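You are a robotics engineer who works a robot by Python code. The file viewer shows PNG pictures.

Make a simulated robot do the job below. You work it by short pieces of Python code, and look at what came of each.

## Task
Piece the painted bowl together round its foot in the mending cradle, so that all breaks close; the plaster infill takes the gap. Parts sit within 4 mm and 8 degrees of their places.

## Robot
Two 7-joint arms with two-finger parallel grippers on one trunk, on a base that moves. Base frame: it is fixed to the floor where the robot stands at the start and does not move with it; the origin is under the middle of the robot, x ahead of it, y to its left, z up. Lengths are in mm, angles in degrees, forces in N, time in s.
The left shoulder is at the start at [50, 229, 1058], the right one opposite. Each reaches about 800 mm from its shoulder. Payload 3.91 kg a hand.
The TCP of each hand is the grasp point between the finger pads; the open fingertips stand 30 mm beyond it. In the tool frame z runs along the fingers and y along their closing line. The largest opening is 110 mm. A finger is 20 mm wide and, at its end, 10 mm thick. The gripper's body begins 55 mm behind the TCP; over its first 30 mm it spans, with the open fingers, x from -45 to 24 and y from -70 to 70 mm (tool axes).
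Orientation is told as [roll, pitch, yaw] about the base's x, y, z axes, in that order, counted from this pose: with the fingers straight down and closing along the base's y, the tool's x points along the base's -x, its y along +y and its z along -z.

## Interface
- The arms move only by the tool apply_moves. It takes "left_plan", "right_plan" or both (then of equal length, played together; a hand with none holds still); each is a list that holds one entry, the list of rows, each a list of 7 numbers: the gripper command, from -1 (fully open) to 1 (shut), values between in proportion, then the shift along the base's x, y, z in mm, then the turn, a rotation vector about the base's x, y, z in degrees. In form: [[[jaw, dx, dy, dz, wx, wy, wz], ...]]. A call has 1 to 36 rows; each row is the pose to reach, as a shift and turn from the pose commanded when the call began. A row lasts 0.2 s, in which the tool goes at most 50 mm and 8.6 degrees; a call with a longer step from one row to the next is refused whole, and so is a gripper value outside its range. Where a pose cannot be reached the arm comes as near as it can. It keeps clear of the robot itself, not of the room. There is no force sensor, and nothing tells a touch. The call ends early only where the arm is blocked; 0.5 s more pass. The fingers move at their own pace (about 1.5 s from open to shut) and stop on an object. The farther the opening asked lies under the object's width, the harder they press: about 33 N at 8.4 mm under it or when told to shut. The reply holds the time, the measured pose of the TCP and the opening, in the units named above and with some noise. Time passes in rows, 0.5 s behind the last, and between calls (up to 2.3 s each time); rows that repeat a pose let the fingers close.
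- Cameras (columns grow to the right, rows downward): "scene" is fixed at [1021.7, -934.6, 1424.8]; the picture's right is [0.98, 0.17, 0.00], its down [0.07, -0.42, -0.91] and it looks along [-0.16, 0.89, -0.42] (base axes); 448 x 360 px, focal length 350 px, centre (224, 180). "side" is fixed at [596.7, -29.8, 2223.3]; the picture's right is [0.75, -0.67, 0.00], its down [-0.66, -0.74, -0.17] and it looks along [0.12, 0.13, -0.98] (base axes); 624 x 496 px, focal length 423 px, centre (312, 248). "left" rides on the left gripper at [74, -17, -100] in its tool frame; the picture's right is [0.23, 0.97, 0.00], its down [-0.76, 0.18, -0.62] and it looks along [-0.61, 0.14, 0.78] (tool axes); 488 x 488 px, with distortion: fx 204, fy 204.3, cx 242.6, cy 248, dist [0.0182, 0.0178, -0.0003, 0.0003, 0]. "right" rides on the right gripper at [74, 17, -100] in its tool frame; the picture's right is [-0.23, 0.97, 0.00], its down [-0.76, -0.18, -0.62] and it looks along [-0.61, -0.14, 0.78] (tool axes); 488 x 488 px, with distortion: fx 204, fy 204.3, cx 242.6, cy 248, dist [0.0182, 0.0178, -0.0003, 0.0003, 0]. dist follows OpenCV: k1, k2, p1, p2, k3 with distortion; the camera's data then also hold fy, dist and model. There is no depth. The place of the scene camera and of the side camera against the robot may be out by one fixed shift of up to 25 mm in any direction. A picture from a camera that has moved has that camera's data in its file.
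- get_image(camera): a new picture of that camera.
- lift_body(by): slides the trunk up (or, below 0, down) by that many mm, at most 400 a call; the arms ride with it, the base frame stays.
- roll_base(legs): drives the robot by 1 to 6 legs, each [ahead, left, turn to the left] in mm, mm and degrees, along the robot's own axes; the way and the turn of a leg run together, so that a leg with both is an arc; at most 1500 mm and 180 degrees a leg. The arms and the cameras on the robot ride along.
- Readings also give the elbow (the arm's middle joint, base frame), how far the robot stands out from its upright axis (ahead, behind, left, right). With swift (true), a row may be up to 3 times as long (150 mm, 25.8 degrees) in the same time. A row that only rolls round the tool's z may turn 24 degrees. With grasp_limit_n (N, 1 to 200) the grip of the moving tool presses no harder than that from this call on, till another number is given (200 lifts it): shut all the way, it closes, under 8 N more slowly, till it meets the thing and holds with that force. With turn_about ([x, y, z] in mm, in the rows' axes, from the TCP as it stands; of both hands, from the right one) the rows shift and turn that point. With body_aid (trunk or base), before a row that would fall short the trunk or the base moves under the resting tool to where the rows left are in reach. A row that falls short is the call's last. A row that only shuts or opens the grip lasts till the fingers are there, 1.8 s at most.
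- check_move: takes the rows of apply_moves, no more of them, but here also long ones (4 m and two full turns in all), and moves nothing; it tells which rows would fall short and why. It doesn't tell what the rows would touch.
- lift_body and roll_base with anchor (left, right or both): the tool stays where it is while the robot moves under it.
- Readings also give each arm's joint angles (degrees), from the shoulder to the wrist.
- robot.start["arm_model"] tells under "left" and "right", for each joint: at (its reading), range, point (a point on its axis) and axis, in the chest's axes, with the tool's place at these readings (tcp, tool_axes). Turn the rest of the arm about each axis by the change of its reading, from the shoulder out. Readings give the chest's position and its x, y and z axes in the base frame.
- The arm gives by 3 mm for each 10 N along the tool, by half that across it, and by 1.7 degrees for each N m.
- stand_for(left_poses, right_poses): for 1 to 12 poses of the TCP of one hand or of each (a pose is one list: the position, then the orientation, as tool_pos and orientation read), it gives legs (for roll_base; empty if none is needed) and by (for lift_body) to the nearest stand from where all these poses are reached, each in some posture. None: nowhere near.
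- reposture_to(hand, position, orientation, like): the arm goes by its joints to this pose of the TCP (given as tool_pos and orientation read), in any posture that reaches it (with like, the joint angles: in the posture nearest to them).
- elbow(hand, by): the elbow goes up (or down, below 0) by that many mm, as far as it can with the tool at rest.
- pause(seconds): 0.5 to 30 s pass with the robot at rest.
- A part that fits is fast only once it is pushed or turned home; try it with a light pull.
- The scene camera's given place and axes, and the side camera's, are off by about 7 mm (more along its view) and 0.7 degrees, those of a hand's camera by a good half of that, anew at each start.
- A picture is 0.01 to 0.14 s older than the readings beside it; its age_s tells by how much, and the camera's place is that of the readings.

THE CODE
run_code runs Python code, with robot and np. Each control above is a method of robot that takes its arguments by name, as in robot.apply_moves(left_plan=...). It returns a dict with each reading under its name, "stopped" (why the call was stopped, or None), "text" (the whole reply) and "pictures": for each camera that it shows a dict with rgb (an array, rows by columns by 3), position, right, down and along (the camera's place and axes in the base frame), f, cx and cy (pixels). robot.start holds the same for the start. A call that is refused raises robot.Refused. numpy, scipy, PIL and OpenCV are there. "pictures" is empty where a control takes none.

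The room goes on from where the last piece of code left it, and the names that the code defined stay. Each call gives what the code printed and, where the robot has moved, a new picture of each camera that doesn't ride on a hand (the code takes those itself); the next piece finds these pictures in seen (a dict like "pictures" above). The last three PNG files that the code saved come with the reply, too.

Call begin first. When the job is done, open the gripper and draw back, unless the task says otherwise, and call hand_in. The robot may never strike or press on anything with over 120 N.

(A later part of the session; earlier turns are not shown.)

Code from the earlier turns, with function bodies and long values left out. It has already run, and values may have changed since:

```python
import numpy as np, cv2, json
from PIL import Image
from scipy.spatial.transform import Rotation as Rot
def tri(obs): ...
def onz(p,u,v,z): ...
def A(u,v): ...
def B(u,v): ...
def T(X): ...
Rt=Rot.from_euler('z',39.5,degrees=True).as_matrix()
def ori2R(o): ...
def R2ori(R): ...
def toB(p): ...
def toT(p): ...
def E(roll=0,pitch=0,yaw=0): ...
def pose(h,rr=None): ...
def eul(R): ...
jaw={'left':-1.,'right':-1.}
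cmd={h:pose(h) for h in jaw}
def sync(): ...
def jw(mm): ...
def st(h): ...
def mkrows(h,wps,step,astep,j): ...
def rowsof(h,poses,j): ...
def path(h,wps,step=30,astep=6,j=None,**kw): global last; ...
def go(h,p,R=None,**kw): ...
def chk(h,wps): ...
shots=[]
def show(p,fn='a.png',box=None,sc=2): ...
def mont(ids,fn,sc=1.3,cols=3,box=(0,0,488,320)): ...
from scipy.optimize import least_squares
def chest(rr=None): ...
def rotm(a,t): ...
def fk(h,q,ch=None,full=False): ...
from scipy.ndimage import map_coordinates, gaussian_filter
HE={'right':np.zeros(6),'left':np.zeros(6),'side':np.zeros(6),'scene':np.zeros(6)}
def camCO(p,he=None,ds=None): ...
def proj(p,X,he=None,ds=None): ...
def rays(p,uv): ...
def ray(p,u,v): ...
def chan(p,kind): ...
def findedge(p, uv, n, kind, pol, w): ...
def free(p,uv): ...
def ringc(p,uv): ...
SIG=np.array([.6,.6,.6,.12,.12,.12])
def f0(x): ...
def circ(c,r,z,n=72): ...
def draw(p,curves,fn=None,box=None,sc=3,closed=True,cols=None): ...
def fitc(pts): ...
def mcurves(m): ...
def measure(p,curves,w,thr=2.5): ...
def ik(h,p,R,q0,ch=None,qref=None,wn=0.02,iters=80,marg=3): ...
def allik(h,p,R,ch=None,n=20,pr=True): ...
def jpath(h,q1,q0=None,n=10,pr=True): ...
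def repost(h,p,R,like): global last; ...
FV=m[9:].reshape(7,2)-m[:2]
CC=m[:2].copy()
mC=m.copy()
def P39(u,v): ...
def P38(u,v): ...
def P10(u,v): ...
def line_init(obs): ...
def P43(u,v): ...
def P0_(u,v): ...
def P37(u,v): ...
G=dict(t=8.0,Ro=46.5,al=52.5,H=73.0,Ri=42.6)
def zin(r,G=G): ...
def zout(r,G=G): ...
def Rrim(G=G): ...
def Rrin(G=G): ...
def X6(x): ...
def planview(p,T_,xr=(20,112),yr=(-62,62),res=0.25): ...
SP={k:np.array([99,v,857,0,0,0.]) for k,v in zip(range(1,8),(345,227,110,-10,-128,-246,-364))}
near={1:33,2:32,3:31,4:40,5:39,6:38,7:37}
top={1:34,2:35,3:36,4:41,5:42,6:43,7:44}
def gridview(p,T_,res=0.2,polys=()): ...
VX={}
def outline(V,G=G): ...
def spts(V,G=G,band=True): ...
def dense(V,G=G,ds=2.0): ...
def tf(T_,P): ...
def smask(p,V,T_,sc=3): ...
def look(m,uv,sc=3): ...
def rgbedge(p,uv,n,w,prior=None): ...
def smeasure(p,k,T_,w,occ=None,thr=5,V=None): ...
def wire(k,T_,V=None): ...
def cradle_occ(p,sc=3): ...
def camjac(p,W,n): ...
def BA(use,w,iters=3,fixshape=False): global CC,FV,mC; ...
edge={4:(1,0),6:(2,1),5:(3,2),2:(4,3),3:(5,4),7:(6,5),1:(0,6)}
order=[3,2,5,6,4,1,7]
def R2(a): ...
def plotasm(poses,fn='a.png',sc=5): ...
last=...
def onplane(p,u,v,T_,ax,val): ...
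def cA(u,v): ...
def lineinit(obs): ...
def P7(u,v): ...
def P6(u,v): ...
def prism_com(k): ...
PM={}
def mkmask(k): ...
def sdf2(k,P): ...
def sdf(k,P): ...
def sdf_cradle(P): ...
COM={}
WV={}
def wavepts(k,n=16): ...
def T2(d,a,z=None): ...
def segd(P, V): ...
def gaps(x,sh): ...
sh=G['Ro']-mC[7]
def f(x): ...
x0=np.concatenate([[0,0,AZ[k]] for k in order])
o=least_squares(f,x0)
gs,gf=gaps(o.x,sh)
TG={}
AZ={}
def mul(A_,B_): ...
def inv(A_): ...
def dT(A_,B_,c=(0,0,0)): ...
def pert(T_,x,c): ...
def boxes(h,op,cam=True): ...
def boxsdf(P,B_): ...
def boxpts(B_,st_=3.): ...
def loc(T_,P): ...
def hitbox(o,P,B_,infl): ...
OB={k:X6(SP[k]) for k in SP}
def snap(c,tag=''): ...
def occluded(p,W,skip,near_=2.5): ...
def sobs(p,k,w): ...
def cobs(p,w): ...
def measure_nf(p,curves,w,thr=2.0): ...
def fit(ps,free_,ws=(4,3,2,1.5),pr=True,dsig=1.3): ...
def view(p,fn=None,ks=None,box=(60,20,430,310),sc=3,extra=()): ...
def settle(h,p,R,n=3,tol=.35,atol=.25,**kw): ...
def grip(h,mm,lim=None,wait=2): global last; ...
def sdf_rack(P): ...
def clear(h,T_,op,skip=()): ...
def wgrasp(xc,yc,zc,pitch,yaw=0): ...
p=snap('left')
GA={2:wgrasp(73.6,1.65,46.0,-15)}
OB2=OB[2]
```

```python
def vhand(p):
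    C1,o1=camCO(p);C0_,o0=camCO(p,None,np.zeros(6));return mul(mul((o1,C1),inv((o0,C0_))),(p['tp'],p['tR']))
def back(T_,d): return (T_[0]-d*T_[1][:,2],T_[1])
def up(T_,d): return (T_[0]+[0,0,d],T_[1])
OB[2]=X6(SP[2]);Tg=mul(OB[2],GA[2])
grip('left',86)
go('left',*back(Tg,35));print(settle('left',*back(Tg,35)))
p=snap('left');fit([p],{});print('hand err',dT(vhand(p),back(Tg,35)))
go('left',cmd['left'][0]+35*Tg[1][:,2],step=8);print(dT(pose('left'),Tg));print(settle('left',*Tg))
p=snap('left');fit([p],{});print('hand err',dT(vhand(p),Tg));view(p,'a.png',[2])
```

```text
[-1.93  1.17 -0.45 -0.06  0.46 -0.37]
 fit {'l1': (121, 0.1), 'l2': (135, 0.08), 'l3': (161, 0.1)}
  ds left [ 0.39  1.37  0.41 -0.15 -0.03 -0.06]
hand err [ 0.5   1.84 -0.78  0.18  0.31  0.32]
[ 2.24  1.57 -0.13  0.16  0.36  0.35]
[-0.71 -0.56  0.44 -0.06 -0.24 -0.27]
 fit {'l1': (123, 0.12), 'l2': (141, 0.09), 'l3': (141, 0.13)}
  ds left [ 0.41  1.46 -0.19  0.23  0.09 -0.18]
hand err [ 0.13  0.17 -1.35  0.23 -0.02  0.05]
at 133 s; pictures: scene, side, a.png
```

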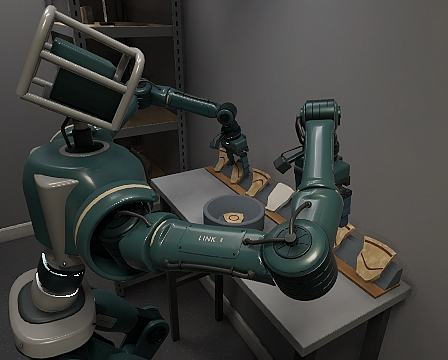

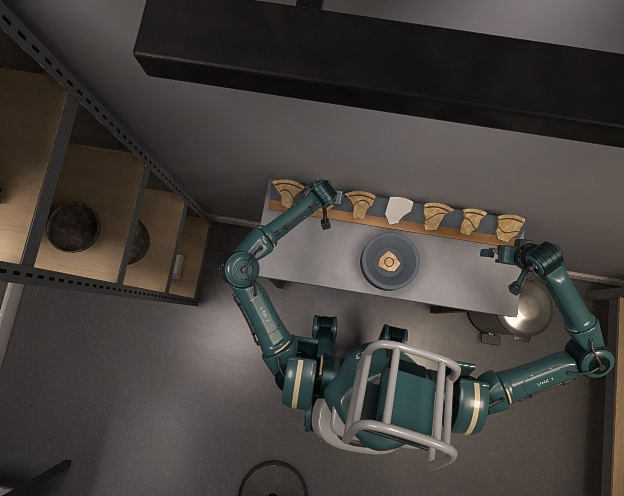

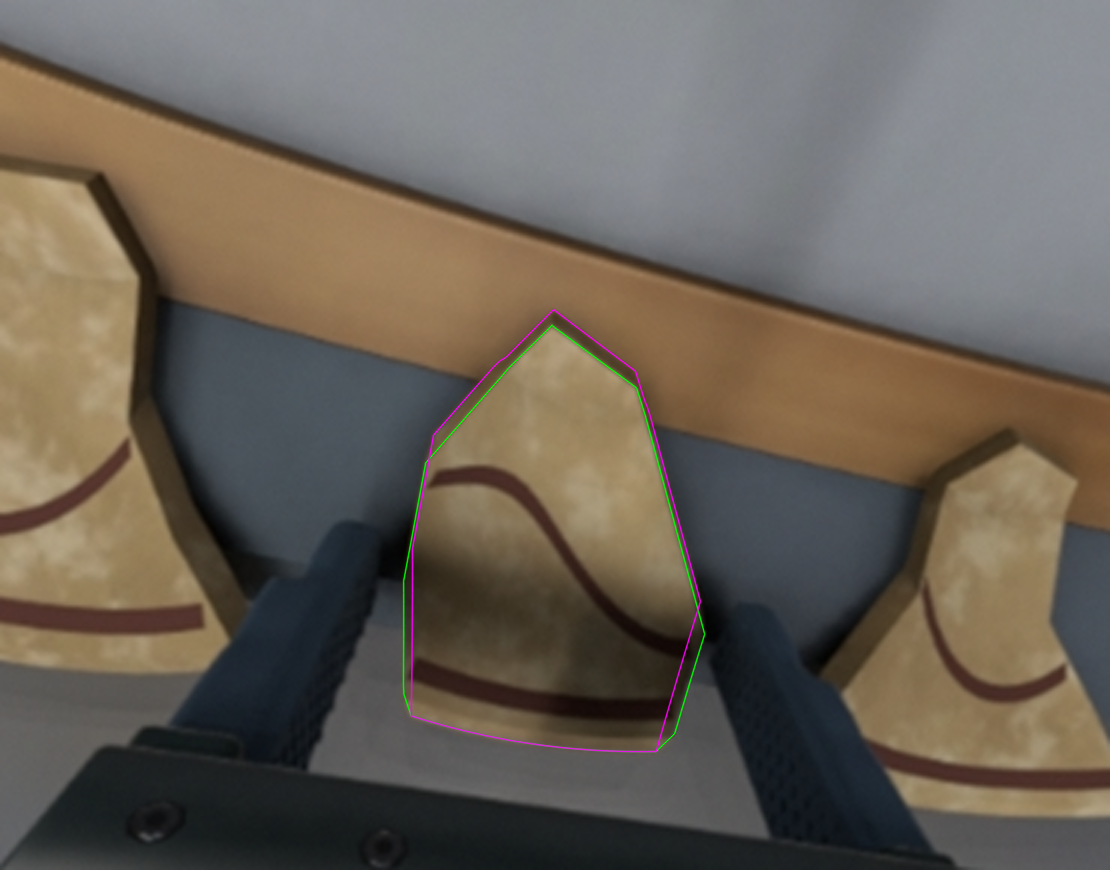

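```python
def probe():
    p=snap('left');fit([p],{},ws=(3,1.5),pr=False,dsig=3)
    print('cmd',cmd['left'][0]-Tg[0],'read',pose('left')[0]-Tg[0],'vis',vhand(p)[0]-Tg[0],'| rot read',dT(pose('left'),Tg)[3:],'vis',dT(vhand(p),Tg)[3:],'chest',chest()[0])
probe()
for d in [(0,0,0),(0,0,0),(0,0,0),(0,0,.5),(0,0,.5),(0,0,1),(0,0,2),(0,.5,0),(0,-.5,0),(-1,0,0),(1,0,0),(0,0,-4)]:
    go('left',cmd['left'][0]+d);probe()
last=robot.pause(seconds=1);probe()
```

```text
cmd [-0.32 -0.99 -0.57] read [-0.71 -0.56  0.44] vis [-0.34  0.16  1.26] | rot read [ 0.13 -0.24  0.25] vis [0.22 0.14 0.04] chest [-398.98    2.57 1060.5 ]
cmd [-0.32 -0.99 -0.57] read [-0.57 -0.55  0.44] vis [-0.49  0.35  0.73] | rot read [ 0.08 -0.24  0.44] vis [ 0.14 -0.06  0.42] chest [-398.98    2.57 1060.5 ]
cmd [-0.32 -0.99 -0.57] read [-0.65 -0.48  0.44] vis [-0.52  0.4   0.73] | rot read [ 0.08 -0.24  0.44] vis [ 0.14 -0.09  0.42] chest [-398.98    2.57 1060.5 ]
cmd [-0.32 -0.99 -0.57] read [-0.65 -0.48  0.44] vis [-0.52  0.41  0.7 ] | rot read [ 0.08 -0.24  0.44] vis [ 0.13 -0.07  0.42] chest [-398.98    2.57 1060.5 ]
cmd [-0.32 -0.99 -0.07] read [-0.65 -0.48  0.44] vis [-0.53  0.42  0.76] | rot read [ 0.08 -0.24  0.44] vis [ 0.14 -0.07  0.42] chest [-398.98    2.57 1060.5 ]
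cmd [-0.32 -0.99  0.43] read [-0.    0.93  0.54] vis [0.62 0.97 0.7 ] | rot read [-0.02 -0.24  0.44] vis [-0.1 -0.2  0.4] chest [-398.98    2.57 1060.5 ]
cmd [-0.32 -0.99  1.43] read [-0.53  0.45  1.04] vis [0.53 1.45 0.9 ] | rot read [ 0.13 -0.24  0.25] vis [ 0.21 -0.11  0.2 ] chest [-398.98    2.57 1060.5 ]
cmd [-0.32 -0.99  3.43] read [-0.97  1.33  4.34] vis [-0.33  1.45  3.6 ] | rot read [-0.04 -0.24  0.34] vis [ 0.02 -0.15  0.27] chest [-399.05    2.49 1060.5 ]
cmd [-0.32 -0.49  3.43] read [-0.82  1.35  4.44] vis [-0.18  1.42  4.5 ] | rot read [ 0.06 -0.24  0.34] vis [ 0.12 -0.15  0.26] chest [-398.98    2.57 1060.5 ]
cmd [-0.32 -0.99  3.43] read [-0.82  1.35  4.34] vis [-0.23  1.36  4.45] | rot read [ 0.06 -0.24  0.34] vis [ 0.13 -0.15  0.27] chest [-398.98    2.57 1060.5 ]
cmd [-1.32 -0.99  3.43] read [-0.9   1.41  4.34] vis [-0.35  1.44  4.41] | rot read [ 0.06 -0.24  0.34] vis [ 0.13 -0.18  0.27] chest [-398.98    2.57 1060.5 ]
cmd [-0.32 -0.99  3.43] read [-0.9   1.41  4.34] vis [-0.35  1.45  4.49] | rot read [ 0.06 -0.24  0.34] vis [ 0.13 -0.18  0.27] chest [-398.98    2.57 1060.5 ]
cmd [-0.32 -0.99 -0.57] read [ 0.45  0.69 -0.36] vis [0.82 1.69 0.72] | rot read [ 0.06 -0.24  0.34] vis [-0.03 -0.21  0.33] chest [-398.98    2.57 1060.5 ]
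cmd [-0.32 -0.99 -0.57] read [ 0.45  0.69 -0.36] vis [0.82 1.78 0.09] | rot read [ 0.06 -0.24  0.34] vis [-0.05 -0.22  0.33] chest [-398.98    2.57 1060.5 ]
at 139 s; pictures: scene, side
```

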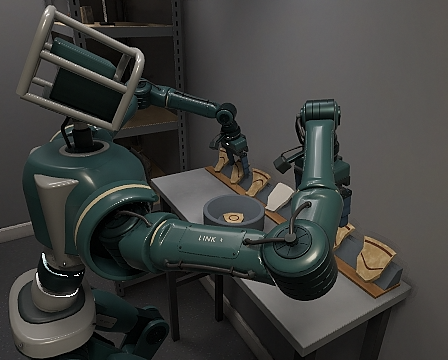

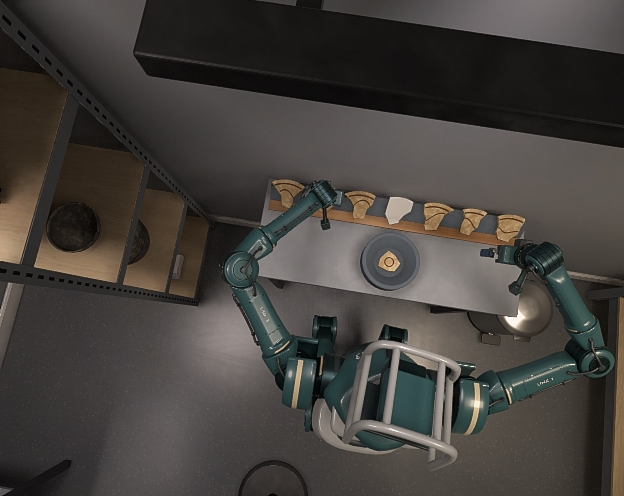

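```python
def rest(t=0.5):
    global last
    last=robot.pause(seconds=t)
go('left',cmd['left'][0]+[-.5,-1.5,0]);rest()
print('open',grip('left',0,25));rest();print(last['left_opening'])
p=snap('left');fit([p],{2:(3,3)});REL=mul(inv(vhand(p)),OB[2]);a=view(p,None,[2],sc=2)
go('left',cmd['left'][0]+[-3,0,10],step=5);go('left',cmd['left'][0]+[-10,0,25],step=12);rest();print(last['left_opening'])
OB[2]=mul(pose('left'),REL);p=snap('left');fit([p],{2:(5,6)});b=view(p,None,[2],sc=2)
Image.fromarray(np.hstack([a,b])).save('a.png')
```

```text
open 72.9
72.9
 fit {'l1': (133, 0.12), 'l2': (131, 0.1), 'l3': (151, 0.11)}
  obj 2 moved [-0.27 -0.65  0.01 -0.1   0.12 -0.42] sd [0.13 0.09 0.12 0.39 0.31 0.44]
  ds left [-0.36  0.46 -0.16  0.01  0.07 -0.07]
15.0
 fit {'l1': (154, 0.1), 'l2': (28, 0.3), 'l3': (165, 0.1)}
  obj 2 moved [-0.72  3.31 -5.33 -9.02 -2.64 -1.52] sd [1.29 0.24 1.83 0.63 1.73 0.78]
  ds left [ 1.01 -0.17 -0.04  0.1  -0.03 -0.04]
at 145 s; pictures: scene, side, a.png
```

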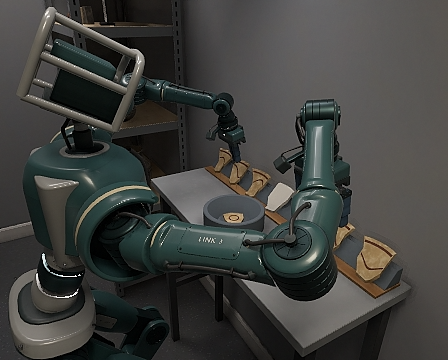

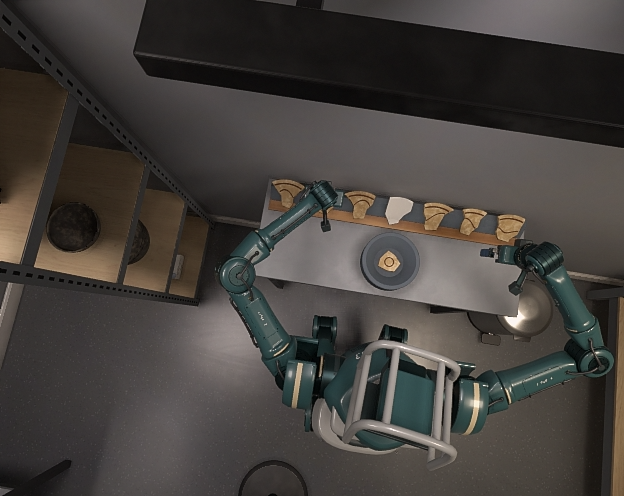

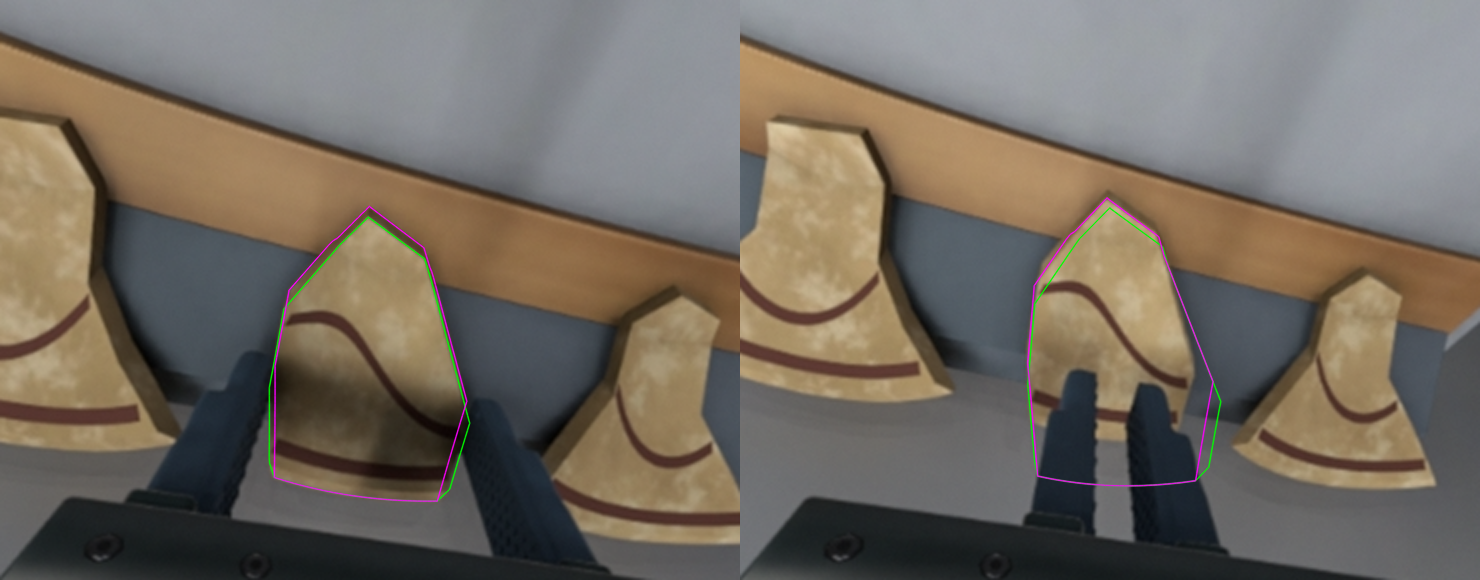

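```python
print(REL, dT(inv(REL),GA[2]))
grip('left',86);rest();OB[2]=X6(SP[2]);p=snap('left');fit([p],{2:(5,6)},ws=(6,4,3,2,1.5));view(p,'a.png',[2])
p=shots[-3];Tt=(p['tp'],p['tR']);print(p['id'],p['open'])
ex=[]
Tt=vhand(p)
for s_ in(1,-1): ex.append(tf(Tt,np.array([[-10,s_*36.45,30],[10,s_*36.45,30],[10,s_*36.45,0],[-10,s_*36.45,0]])))
draw(p,ex,'b.png',(150,150,350,290),7)
```

```text
(array([83.47, -1.3 , 54.84]), array([[-0.96, -0.  , -0.26],
       [-0.  ,  1.  ,  0.  ],
       [ 0.26,  0.  , -0.96]])) [-0.14 -0.32  0.04 -0.16 -0.34 -0.13]
 fit {'l1': (122, 0.08), 'l2': (137, 0.08), 'l3': (154, 0.09)}
  obj 2 moved [-2.45 -0.07 -1.52 -0.26  4.05  1.54] sd [0.17 0.1  0.18 0.49 0.4  0.55]
  ds left [ 0.96 -0.2  -0.05  0.09 -0.02 -0.04]
76 72.9
at 147 s; pictures: scene, side, a.png, b.png
```

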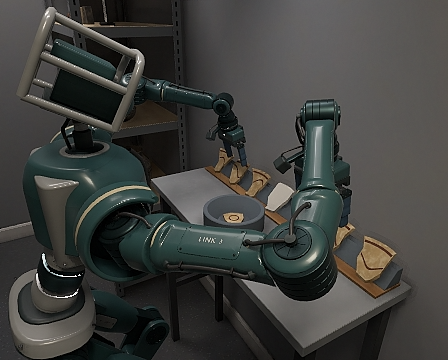

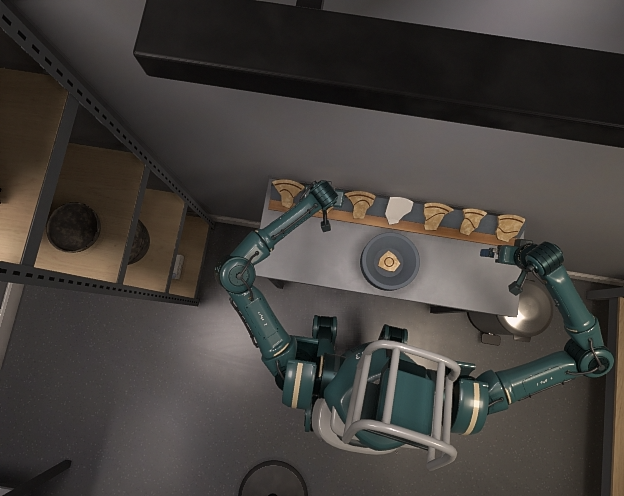

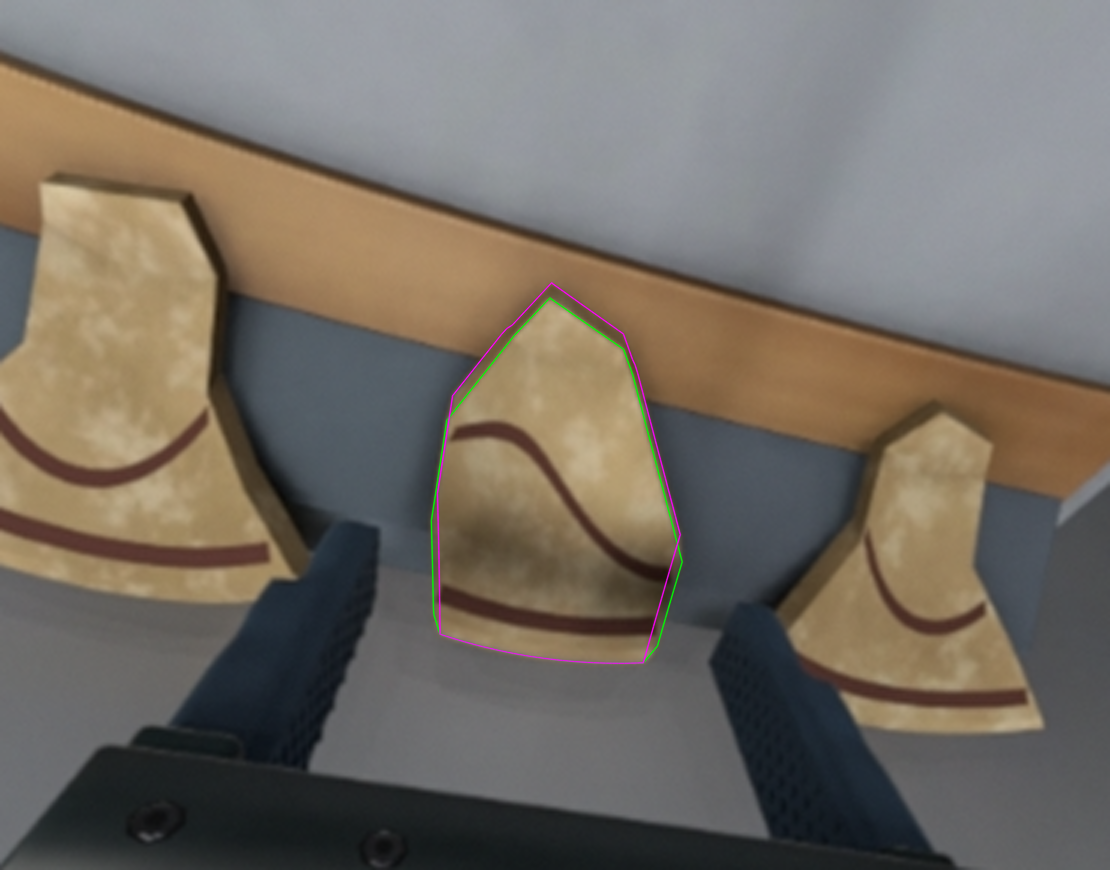

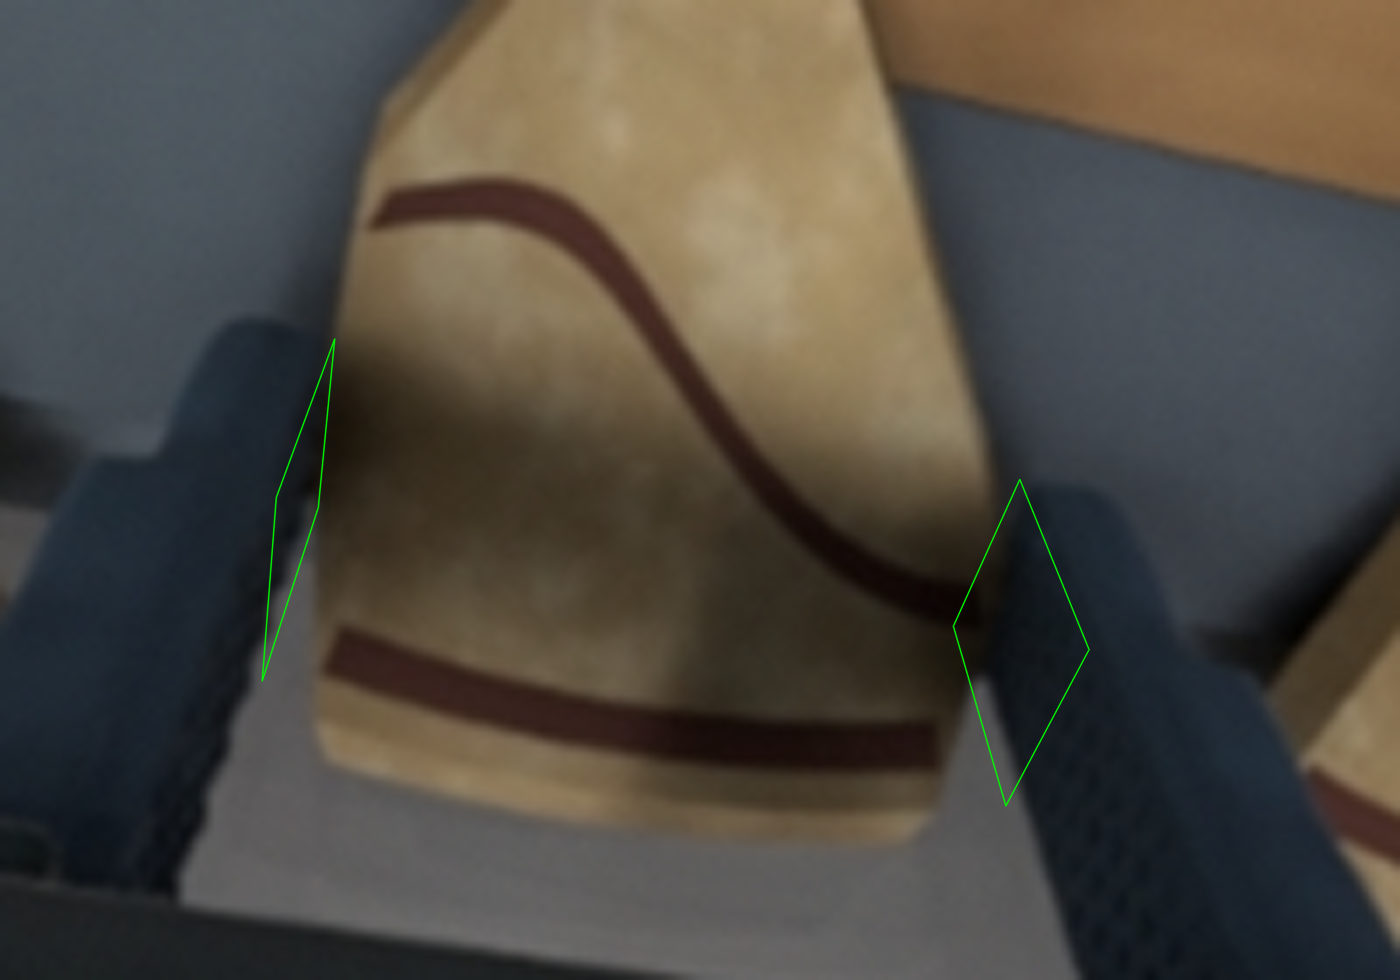

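```python
def approach(h,Tg,op,d=30,pr=True):
    if abs(last[h+'_opening']-op)>1: grip(h,op)
    go(h,*back(Tg,d));rest()
    p=snap(h);fit([p],{},ws=(4,2,1.5),pr=False);e=back(Tg,d)[0]-vhand(p)[0]
    go(h,cmd[h][0]+e*0.7+d*Tg[1][:,2],step=8);rest()
    for it in range(3):
        p=snap(h);fit([p],{},ws=(4,2,1.5),pr=False);Tv=vhand(p);e=Tg[0]-Tv[0]
        if pr:print('hand err',dT(Tv,Tg))
        if np.abs(e).max()<0.9 or it==2: break
        go(h,cmd[h][0]+e*0.9);rest()
    return p
def watch(h,k,n=1,dt=0.5,sig=(2,3)):
    global REL
    for i in range(n):
        rest(dt);OB[k]=mul(pose(h),REL);p=snap(h);stt=fit([p],{k:sig},ws=(5,3,2,1.5),pr=False);R_=mul(inv(vhand(p)),OB[k])
        print(last['clock'],'open',last[h+'_opening'],'in-hand change',dT(R_,REL0,COM[k]),'vs rack',dT(OB[k],X6(SP[k]),COM[k]),stt.get(h[0]+str(k)));REL=R_
    return p
Tg=mul(OB[2],wgrasp(73.6,1.65,44.0,-17));print(clear('left',Tg,84))
approach('left',Tg,86,25)
REL0=mul(inv(pose('left')),OB[2]);print(grip('left',0,25));REL=REL0
watch('left',2,2);REL0=REL
go('left',cmd['left'][0]+[-1.5,0,3.5],step=2);p=watch('left',2,8);view(p,'a.png',[2])
```

```text
{'wall': 30.1, 'table': 47.6, 'rack': 1.9, 'cradle': 106.9, 1: 10.9, 2: 4.9, 3: 8.4}
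hand err [ 1.35 -0.4   0.81  0.24  0.23  0.26]
hand err [-1.67  2.38 -0.56  0.13  0.19  0.4 ]
hand err [-0.61 -1.63  0.57  0.19  0.32  0.28]
73.2
153.8 open 73.2 in-hand change [-0.53 -1.59  0.15  0.59  0.47 -0.67] vs rack [-3.14 -1.43 -1.74  0.22  4.6   0.9 ] (129, 0.09)
154.3 open 73.2 in-hand change [-0.61 -1.54  0.13  0.51  0.5  -0.73] vs rack [-3.13 -1.44 -1.75  0.14  4.61  0.83] (129, 0.09)
155.5 open 73.2 in-hand change [ 0.7  -1.38 -0.18  0.2  -0.02  0.21] vs rack [-5.55 -1.41  2.09  0.33  4.54  1.  ] (120, 0.11)
156.0 open 73.2 in-hand change [ 0.67 -1.32 -0.16  0.05  0.04 -0.01] vs rack [-5.51 -1.47  1.83  0.17  4.6   0.79] (123, 0.1)
156.5 open 73.2 in-hand change [ 0.6  -1.3  -0.08  0.13  0.19  0.07] vs rack [-5.56 -1.5   1.93  0.25  4.74  0.86] (120, 0.09)
157.1 open 73.2 in-hand change [ 0.63 -1.31 -0.2   0.1   0.06  0.06] vs rack [-5.54 -1.5   1.94  0.23  4.61  0.85] (120, 0.11)
157.6 open 73.2 in-hand change [ 0.63 -1.28 -0.18  0.02  0.31 -0.02] vs rack [-5.54 -1.45  1.95  0.14  4.86  0.78] (123, 0.11)
158.1 open 73.2 in-hand change [ 0.64 -1.31 -0.21  0.11  0.05  0.09] vs rack [-5.53 -1.47  1.91  0.24  4.61  0.88] (121, 0.1)
158.6 open 73.2 in-hand change [ 0.64 -1.3  -0.22  0.18  0.06  0.12] vs rack [-5.54 -1.46  1.91  0.3   4.62  0.91] (121, 0.1)
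159.1 open 73.2 in-hand change [ 0.65 -1.31 -0.22  0.01 -0.04  0.03] vs rack [-5.54 -1.46  1.9   0.13  4.5   0.82] (121, 0.1)
at 159 s; pictures: scene, side, a.png
```

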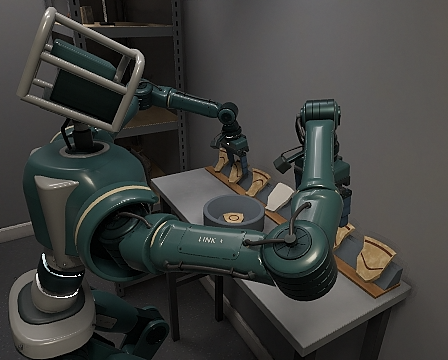

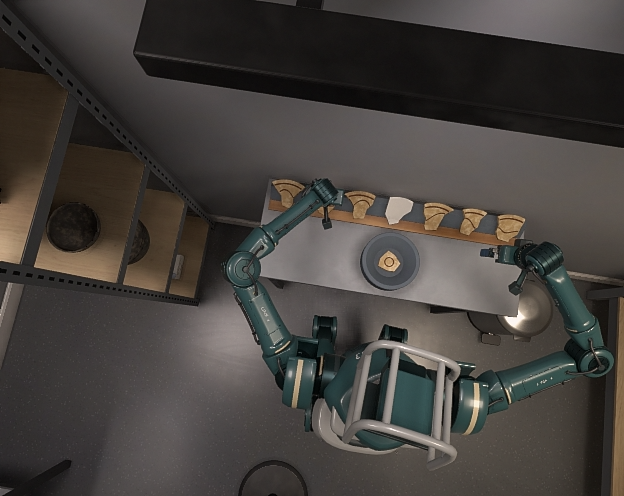

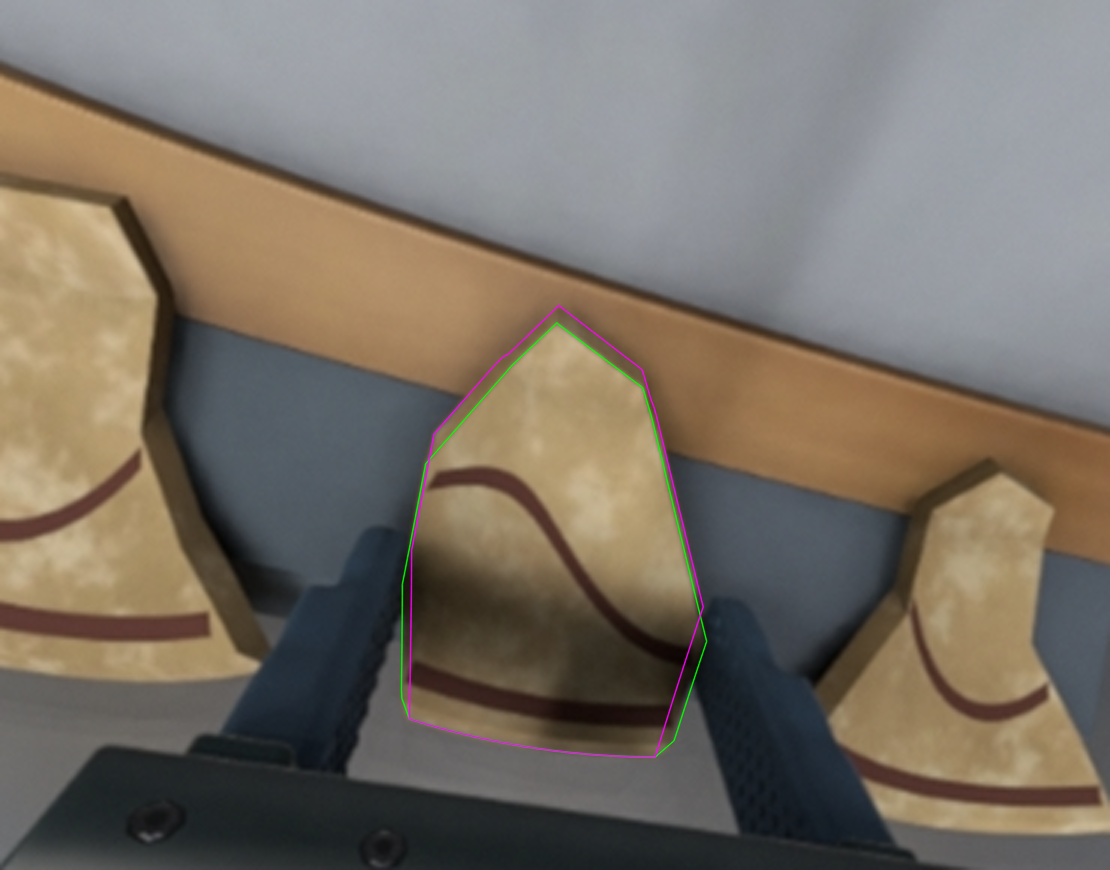

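```python
REL0=REL;print('grasp in sherd frame: tip',tf(inv(REL),np.array([0,0,30.])))
c0=cmd['left'][0].copy()
go('left',c0+[-2,0,5],step=5);watch('left',2,1)
path('left',[(c0+[-2,3,10],cmd['left'][1]),(c0+[-2,-3,3],cmd['left'][1]),(c0+[-6,0,10],cmd['left'][1]),(c0+[-2,0,5],cmd['left'][1])],step=12);p=watch('left',2,2);view(p,'a.png',[2])
```

```text
grasp in sherd frame: tip [74.13  2.74 44.08]
160.3 open 73.2 in-hand change [-0.19  1.57  1.81 -0.07 -0.02 -0.2 ] vs rack [-7.92 -1.62  7.43  0.11  4.58  0.75] (125, 0.09)
162.1 open 73.2 in-hand change [-0.86  1.22  0.43 -0.17 -0.09 -0.09] vs rack [-8.95 -1.26  7.27  0.11  4.42  0.76] (125, 0.11)
162.6 open 73.2 in-hand change [-0.91  1.13  0.43 -0.27 -0.02 -0.23] vs rack [-8.92 -1.26  7.35  0.01  4.49  0.64] (124, 0.11)
at 163 s; pictures: scene, side, a.png
```

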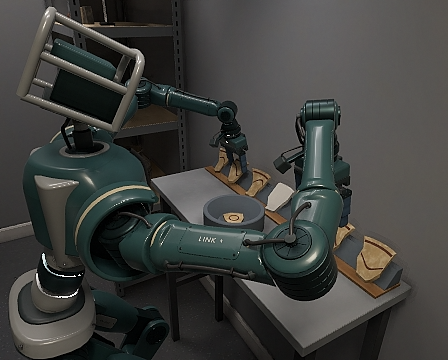

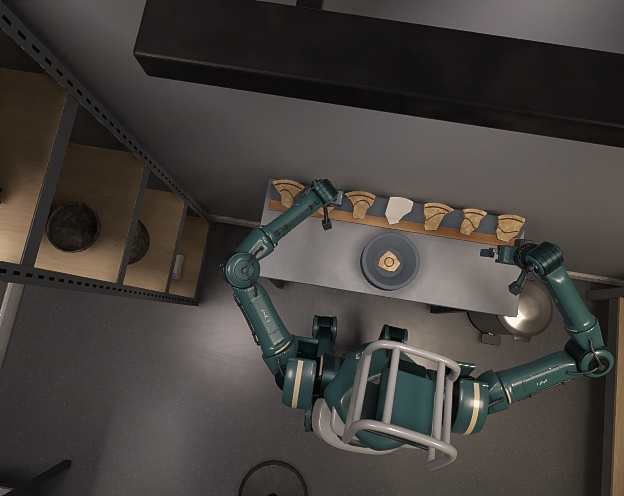

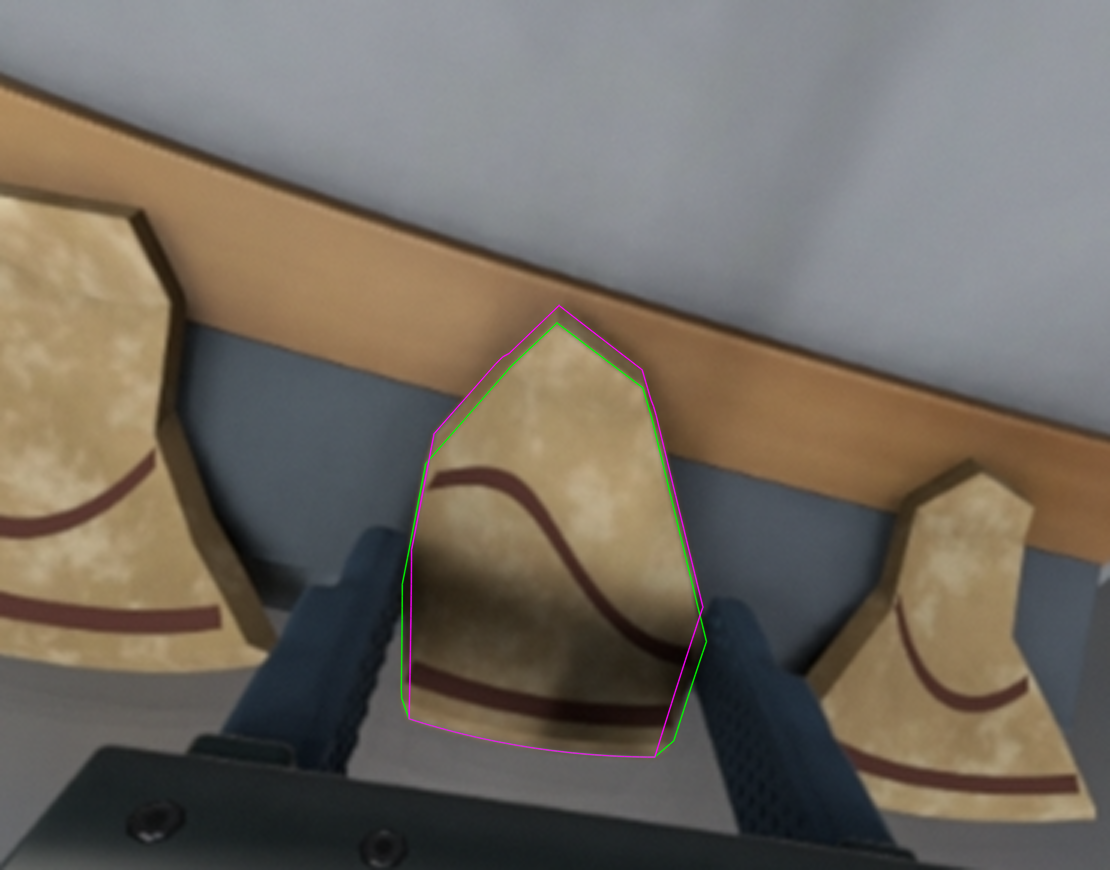

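```python
CT={}
for h in jaw:
    L=[]
    for p in shots:
        if p['cam']==h:
            C,o=camCO(p,np.zeros(6),np.zeros(6));D=mul(inv((p['tp'],p['tR'])),(o,C));L.append(np.r_[D[0],Rot.from_matrix(D[1]).as_rotvec(degrees=True)])
    L=np.array(L);print(h,L.mean(0),L.std(0));
    if h=='left':print(L[-14:]-L.mean(0))
    CT[h]=X6(L.mean(0))
```

```text
left [  74.11  -17.27 -100.25  -32.55  -25.78   73.75] [0.79 0.82 0.81 0.1  0.1  0.07]
[[ 0.45  0.53 -0.24 -0.07 -0.01  0.01]
 [ 0.35  0.46 -0.32 -0.06  0.    0.01]
 [ 0.43  0.53 -0.34 -0.05  0.    0.  ]
 [-0.43 -1.04 -0.04 -0.05  0.13 -0.01]
 [-0.37 -0.97 -0.15 -0.04  0.14  0.01]
 [-0.37 -0.97 -0.15 -0.04  0.14  0.01]
 [-0.35 -0.97 -0.05 -0.04  0.14  0.01]
 [-0.35 -0.97 -0.05 -0.04  0.14  0.01]
 [-0.35 -0.97 -0.05 -0.04  0.14  0.  ]
 [-0.35 -0.97 -0.05 -0.04  0.14  0.01]
 [-0.35 -0.97 -0.05 -0.04  0.14  0.01]
 [-0.37  1.05 -1.8   0.02 -0.09  0.07]
 [ 0.42  0.73 -0.75  0.1  -0.01 -0.04]
 [ 0.49  0.66 -0.76  0.1  -0.02 -0.04]]
right [  73.26   16.26 -100.07  -27.41  -34.56   98.78] [0.96 0.74 0.77 0.1  0.08 0.09]
at 163 s; pictures: none, as the robot has not moved
```

```python
for h in jaw:
    L=[];prev=None
    for p in shots:
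        if p['cam']==h:
            C,o=camCO(p,np.zeros(6),np.zeros(6));D=mul(inv((p['tp'],p['tR'])),(o,C));x=np.r_[D[0],Rot.from_matrix(D[1]).as_rotvec(degrees=True)]
            if prev is None or np.abs(x-prev).max()>0.3: L.append(x)
            prev=x
    L=np.array(L);print(h,len(L),L.mean(0));x=L.mean(0);x[:3]=(x[:3]+[74,17 if h=='right' else -17,-100])/2
    CT[h]=mul(X6(x),X6(HE[h]))
def vhand(p):
    C1,o1=camCO(p);return mul((o1,C1),inv(CT[p['cam']]))
def fingerov(p):
    ex=[];Tt=vhand(p);o=p['open']/2
    for s_ in(1,-1):
        ex.append(tf(Tt,np.array([[-10,s_*o,30],[10,s_*o,30],[10,s_*o,0],[10,s_*o,-30],[-10,s_*o,-30],[-10,s_*o,0]])));ex.append(tf(Tt,np.array([[10,s_*o,30],[10,s_*(o+10),30],[10,s_*(o+10),0],[10,s_*o,0]])))
    return ex
Image.fromarray(np.vstack([draw(shots[i],fingerov(shots[i]),None,(110,170,390,290),5) for i in (53,55,28)])).save('a.png')
```

```text
left 37 [  74.07  -17.02 -100.39  -32.52  -25.81   73.76]
right 30 [  73.41   16.24 -100.03  -27.39  -34.56   98.76]
at 163 s; pictures: a.png
```

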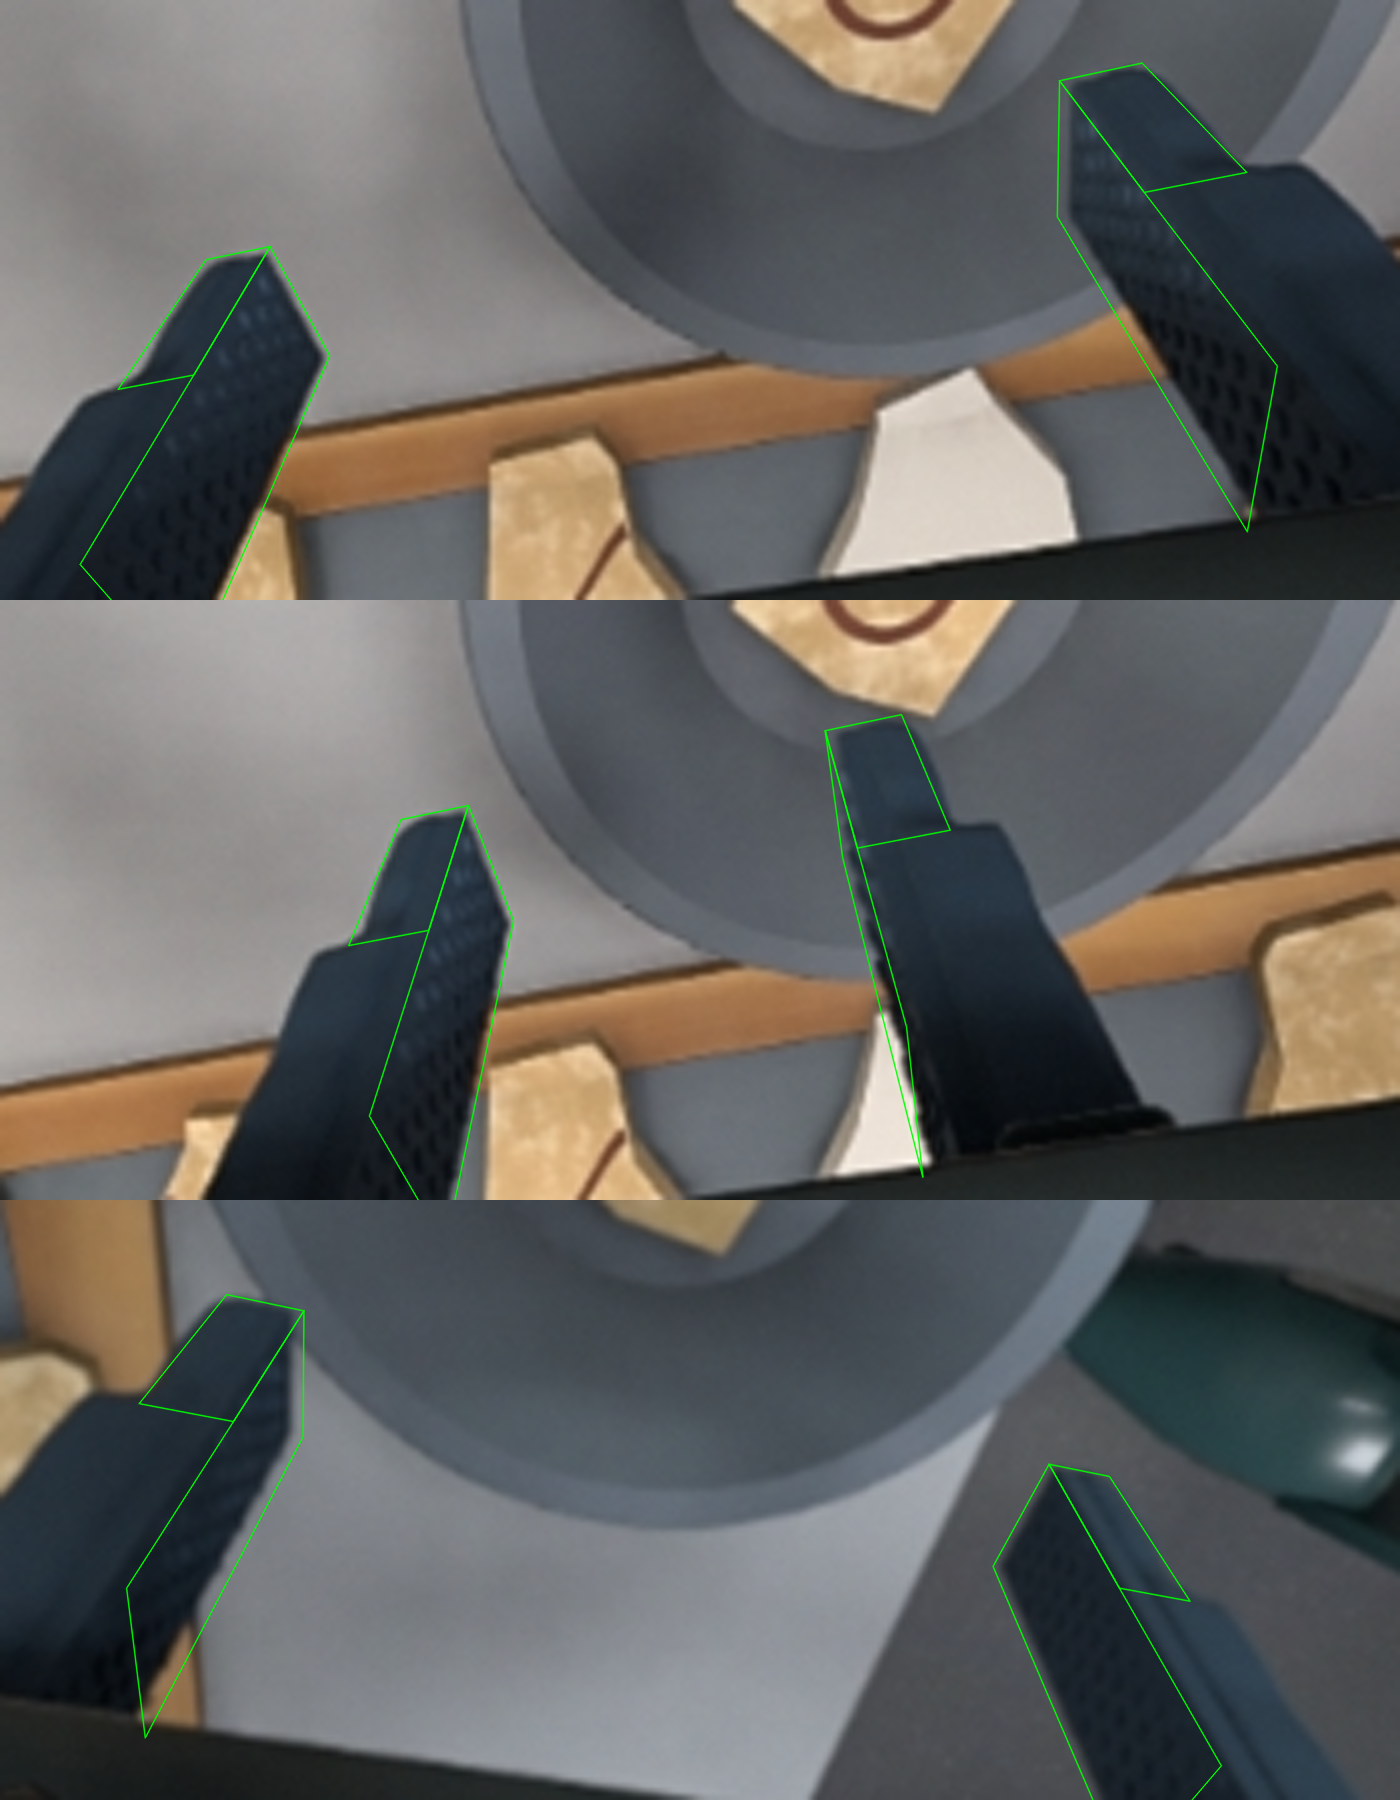

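```python
def measure_held(h,k,cams=None,sig=(1.5,2),others=None,pr=True,ws=(4,3,2,1.5)):
    global REL
    rest();OB[k]=mul(pose(h),REL);ps=[snap(c) for c in (cams or [h])]
    fr={k:sig};fr.update(others or {});fit(ps,fr,ws=ws,pr=pr)
    own=[p for p in ps if p['cam']==h]
    REL=mul(inv(vhand(own[0]) if own else pose(h)),OB[k]);return ps
def handfor(Tobj): return mul(Tobj,inv(REL))
def offs(k,out=0,tan=0,upz=0): return mul(TG[k],(np.array([out,tan,upz],float),np.eye(3)))
ps=measure_held('left',2,pr=False);REL0=REL;print('tip',tf(inv(REL),np.array([0,0,30.])))
T1=(np.array([75,225,890.]),OB[2][1]);T2_=(np.array([13,225,928.]),np.eye(3));T3=offs(2,0,0,60)
print(chk('left',[handfor(T1),handfor(T2_),handfor(T3),handfor(TG[2])]))
path('left',[handfor(T1)],step=6,astep=2);ps=measure_held('left',2,pr=False);print(last['left_opening'],dT(REL,REL0,COM[2]))
path('left',[handfor(T2_),handfor(T3)],step=12,astep=2);ps=measure_held('left',2);print(last['left_opening'],dT(REL,REL0,COM[2]))
view(ps[0],'a.png',[2],extra=[np.c_[FV+CC,np.full(7,mC[2])],circ(CC,mC[5],mC[6])]);st('left')
```

```text
tip [74.16  1.89 44.19]
every row is in reach
73.2 [ 0.02 -0.   -0.   -0.13  0.11 -0.11]
 fit {'l1': (39, 0.17), 'l2': (131, 0.12), 'l3': (54, 0.09), 'l5': (88, 0.11), 'l6': (172, 0.12), 'l0': (139, 0.05)}
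  obj 2 moved [-0.24 -0.52  0.2   0.22 -0.18  0.24] sd [0.13 0.08 0.13 0.37 0.3  0.43]
  ds left [ 0.62 -0.04  0.89  0.    0.04 -0.04]
73.2 [-0.1  -0.01  0.09  0.07 -0.12  0.09]
left p [ 68.77 -14.05 999.4 ] eul [ -0.2 -17.   -6.3] open 73.2 q [127.4, 9.4, -112.3, 92.4, 111.2, -69.6, 69.1] elb [ -98.9   267.24 1240.  ] stopped None
at 171 s; pictures: scene, side, a.png
```

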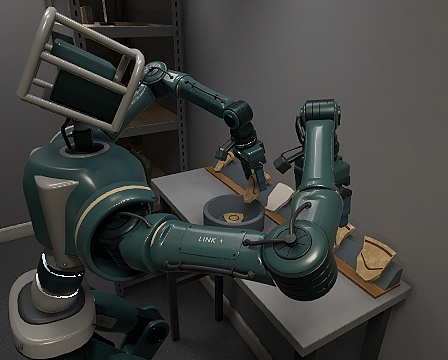

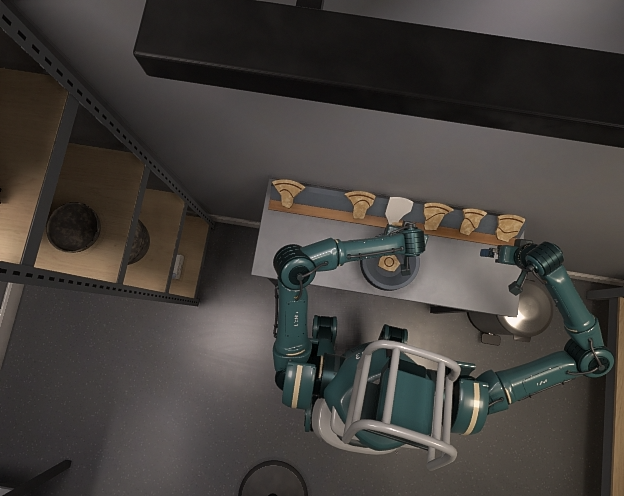

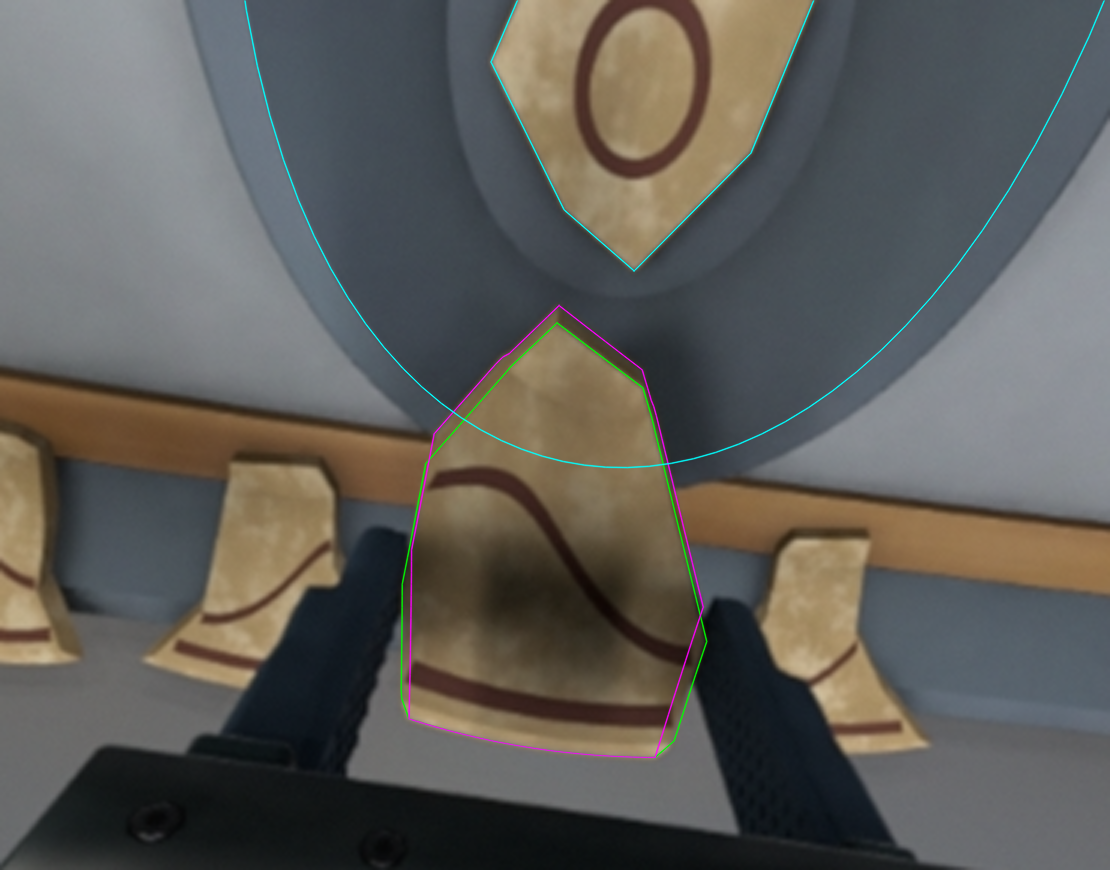

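```python
def servo(h,k,Tdes,gain=1.0,step=6,astep=2,**kw):
    e=dT(Tdes,OB[k],COM[k])*gain;D=mul(pert(OB[k],e,COM[k]),inv(OB[k]));return path(h,[mul(D,cmd[h])],step=step,astep=astep,**kw)
def err(k,T_=None): return dT(OB[k],TG[k] if T_ is None else T_,COM[k])
def corners(k):
    P=np.c_[VX[k][[0,9,4,5]],[0,0,G['H'],G['H']]];return loc(TG[k],tf(OB[k],P))-P
EX=[np.c_[FV+CC,np.full(7,mC[2])]]
path('left',[handfor(offs(2,3,0,22))],step=8);ps=measure_held('left',2,pr=False);print(err(2))
servo('left',2,offs(2,4,0,11));ps=measure_held('left',2,pr=False);print(err(2))
servo('left',2,offs(2,2,0,5),step=3);ps=measure_held('left',2,pr=False);print(err(2));print(corners(2))
view(ps[0],'a.png',[2],extra=EX)
```

```text
[ 3.99  2.38 22.09  0.43  0.5  -0.13]
[ 3.27 -0.36 10.58 -0.05  0.06  0.12]
[ 2.03 -0.84  5.38 -0.04  0.06  0.11]
[[ 2.02 -0.94  5.43]
 [ 1.97 -0.92  5.41]
 [ 2.12 -0.76  5.37]
 [ 2.   -0.76  5.33]]
at 176 s; pictures: scene, side, a.png
```

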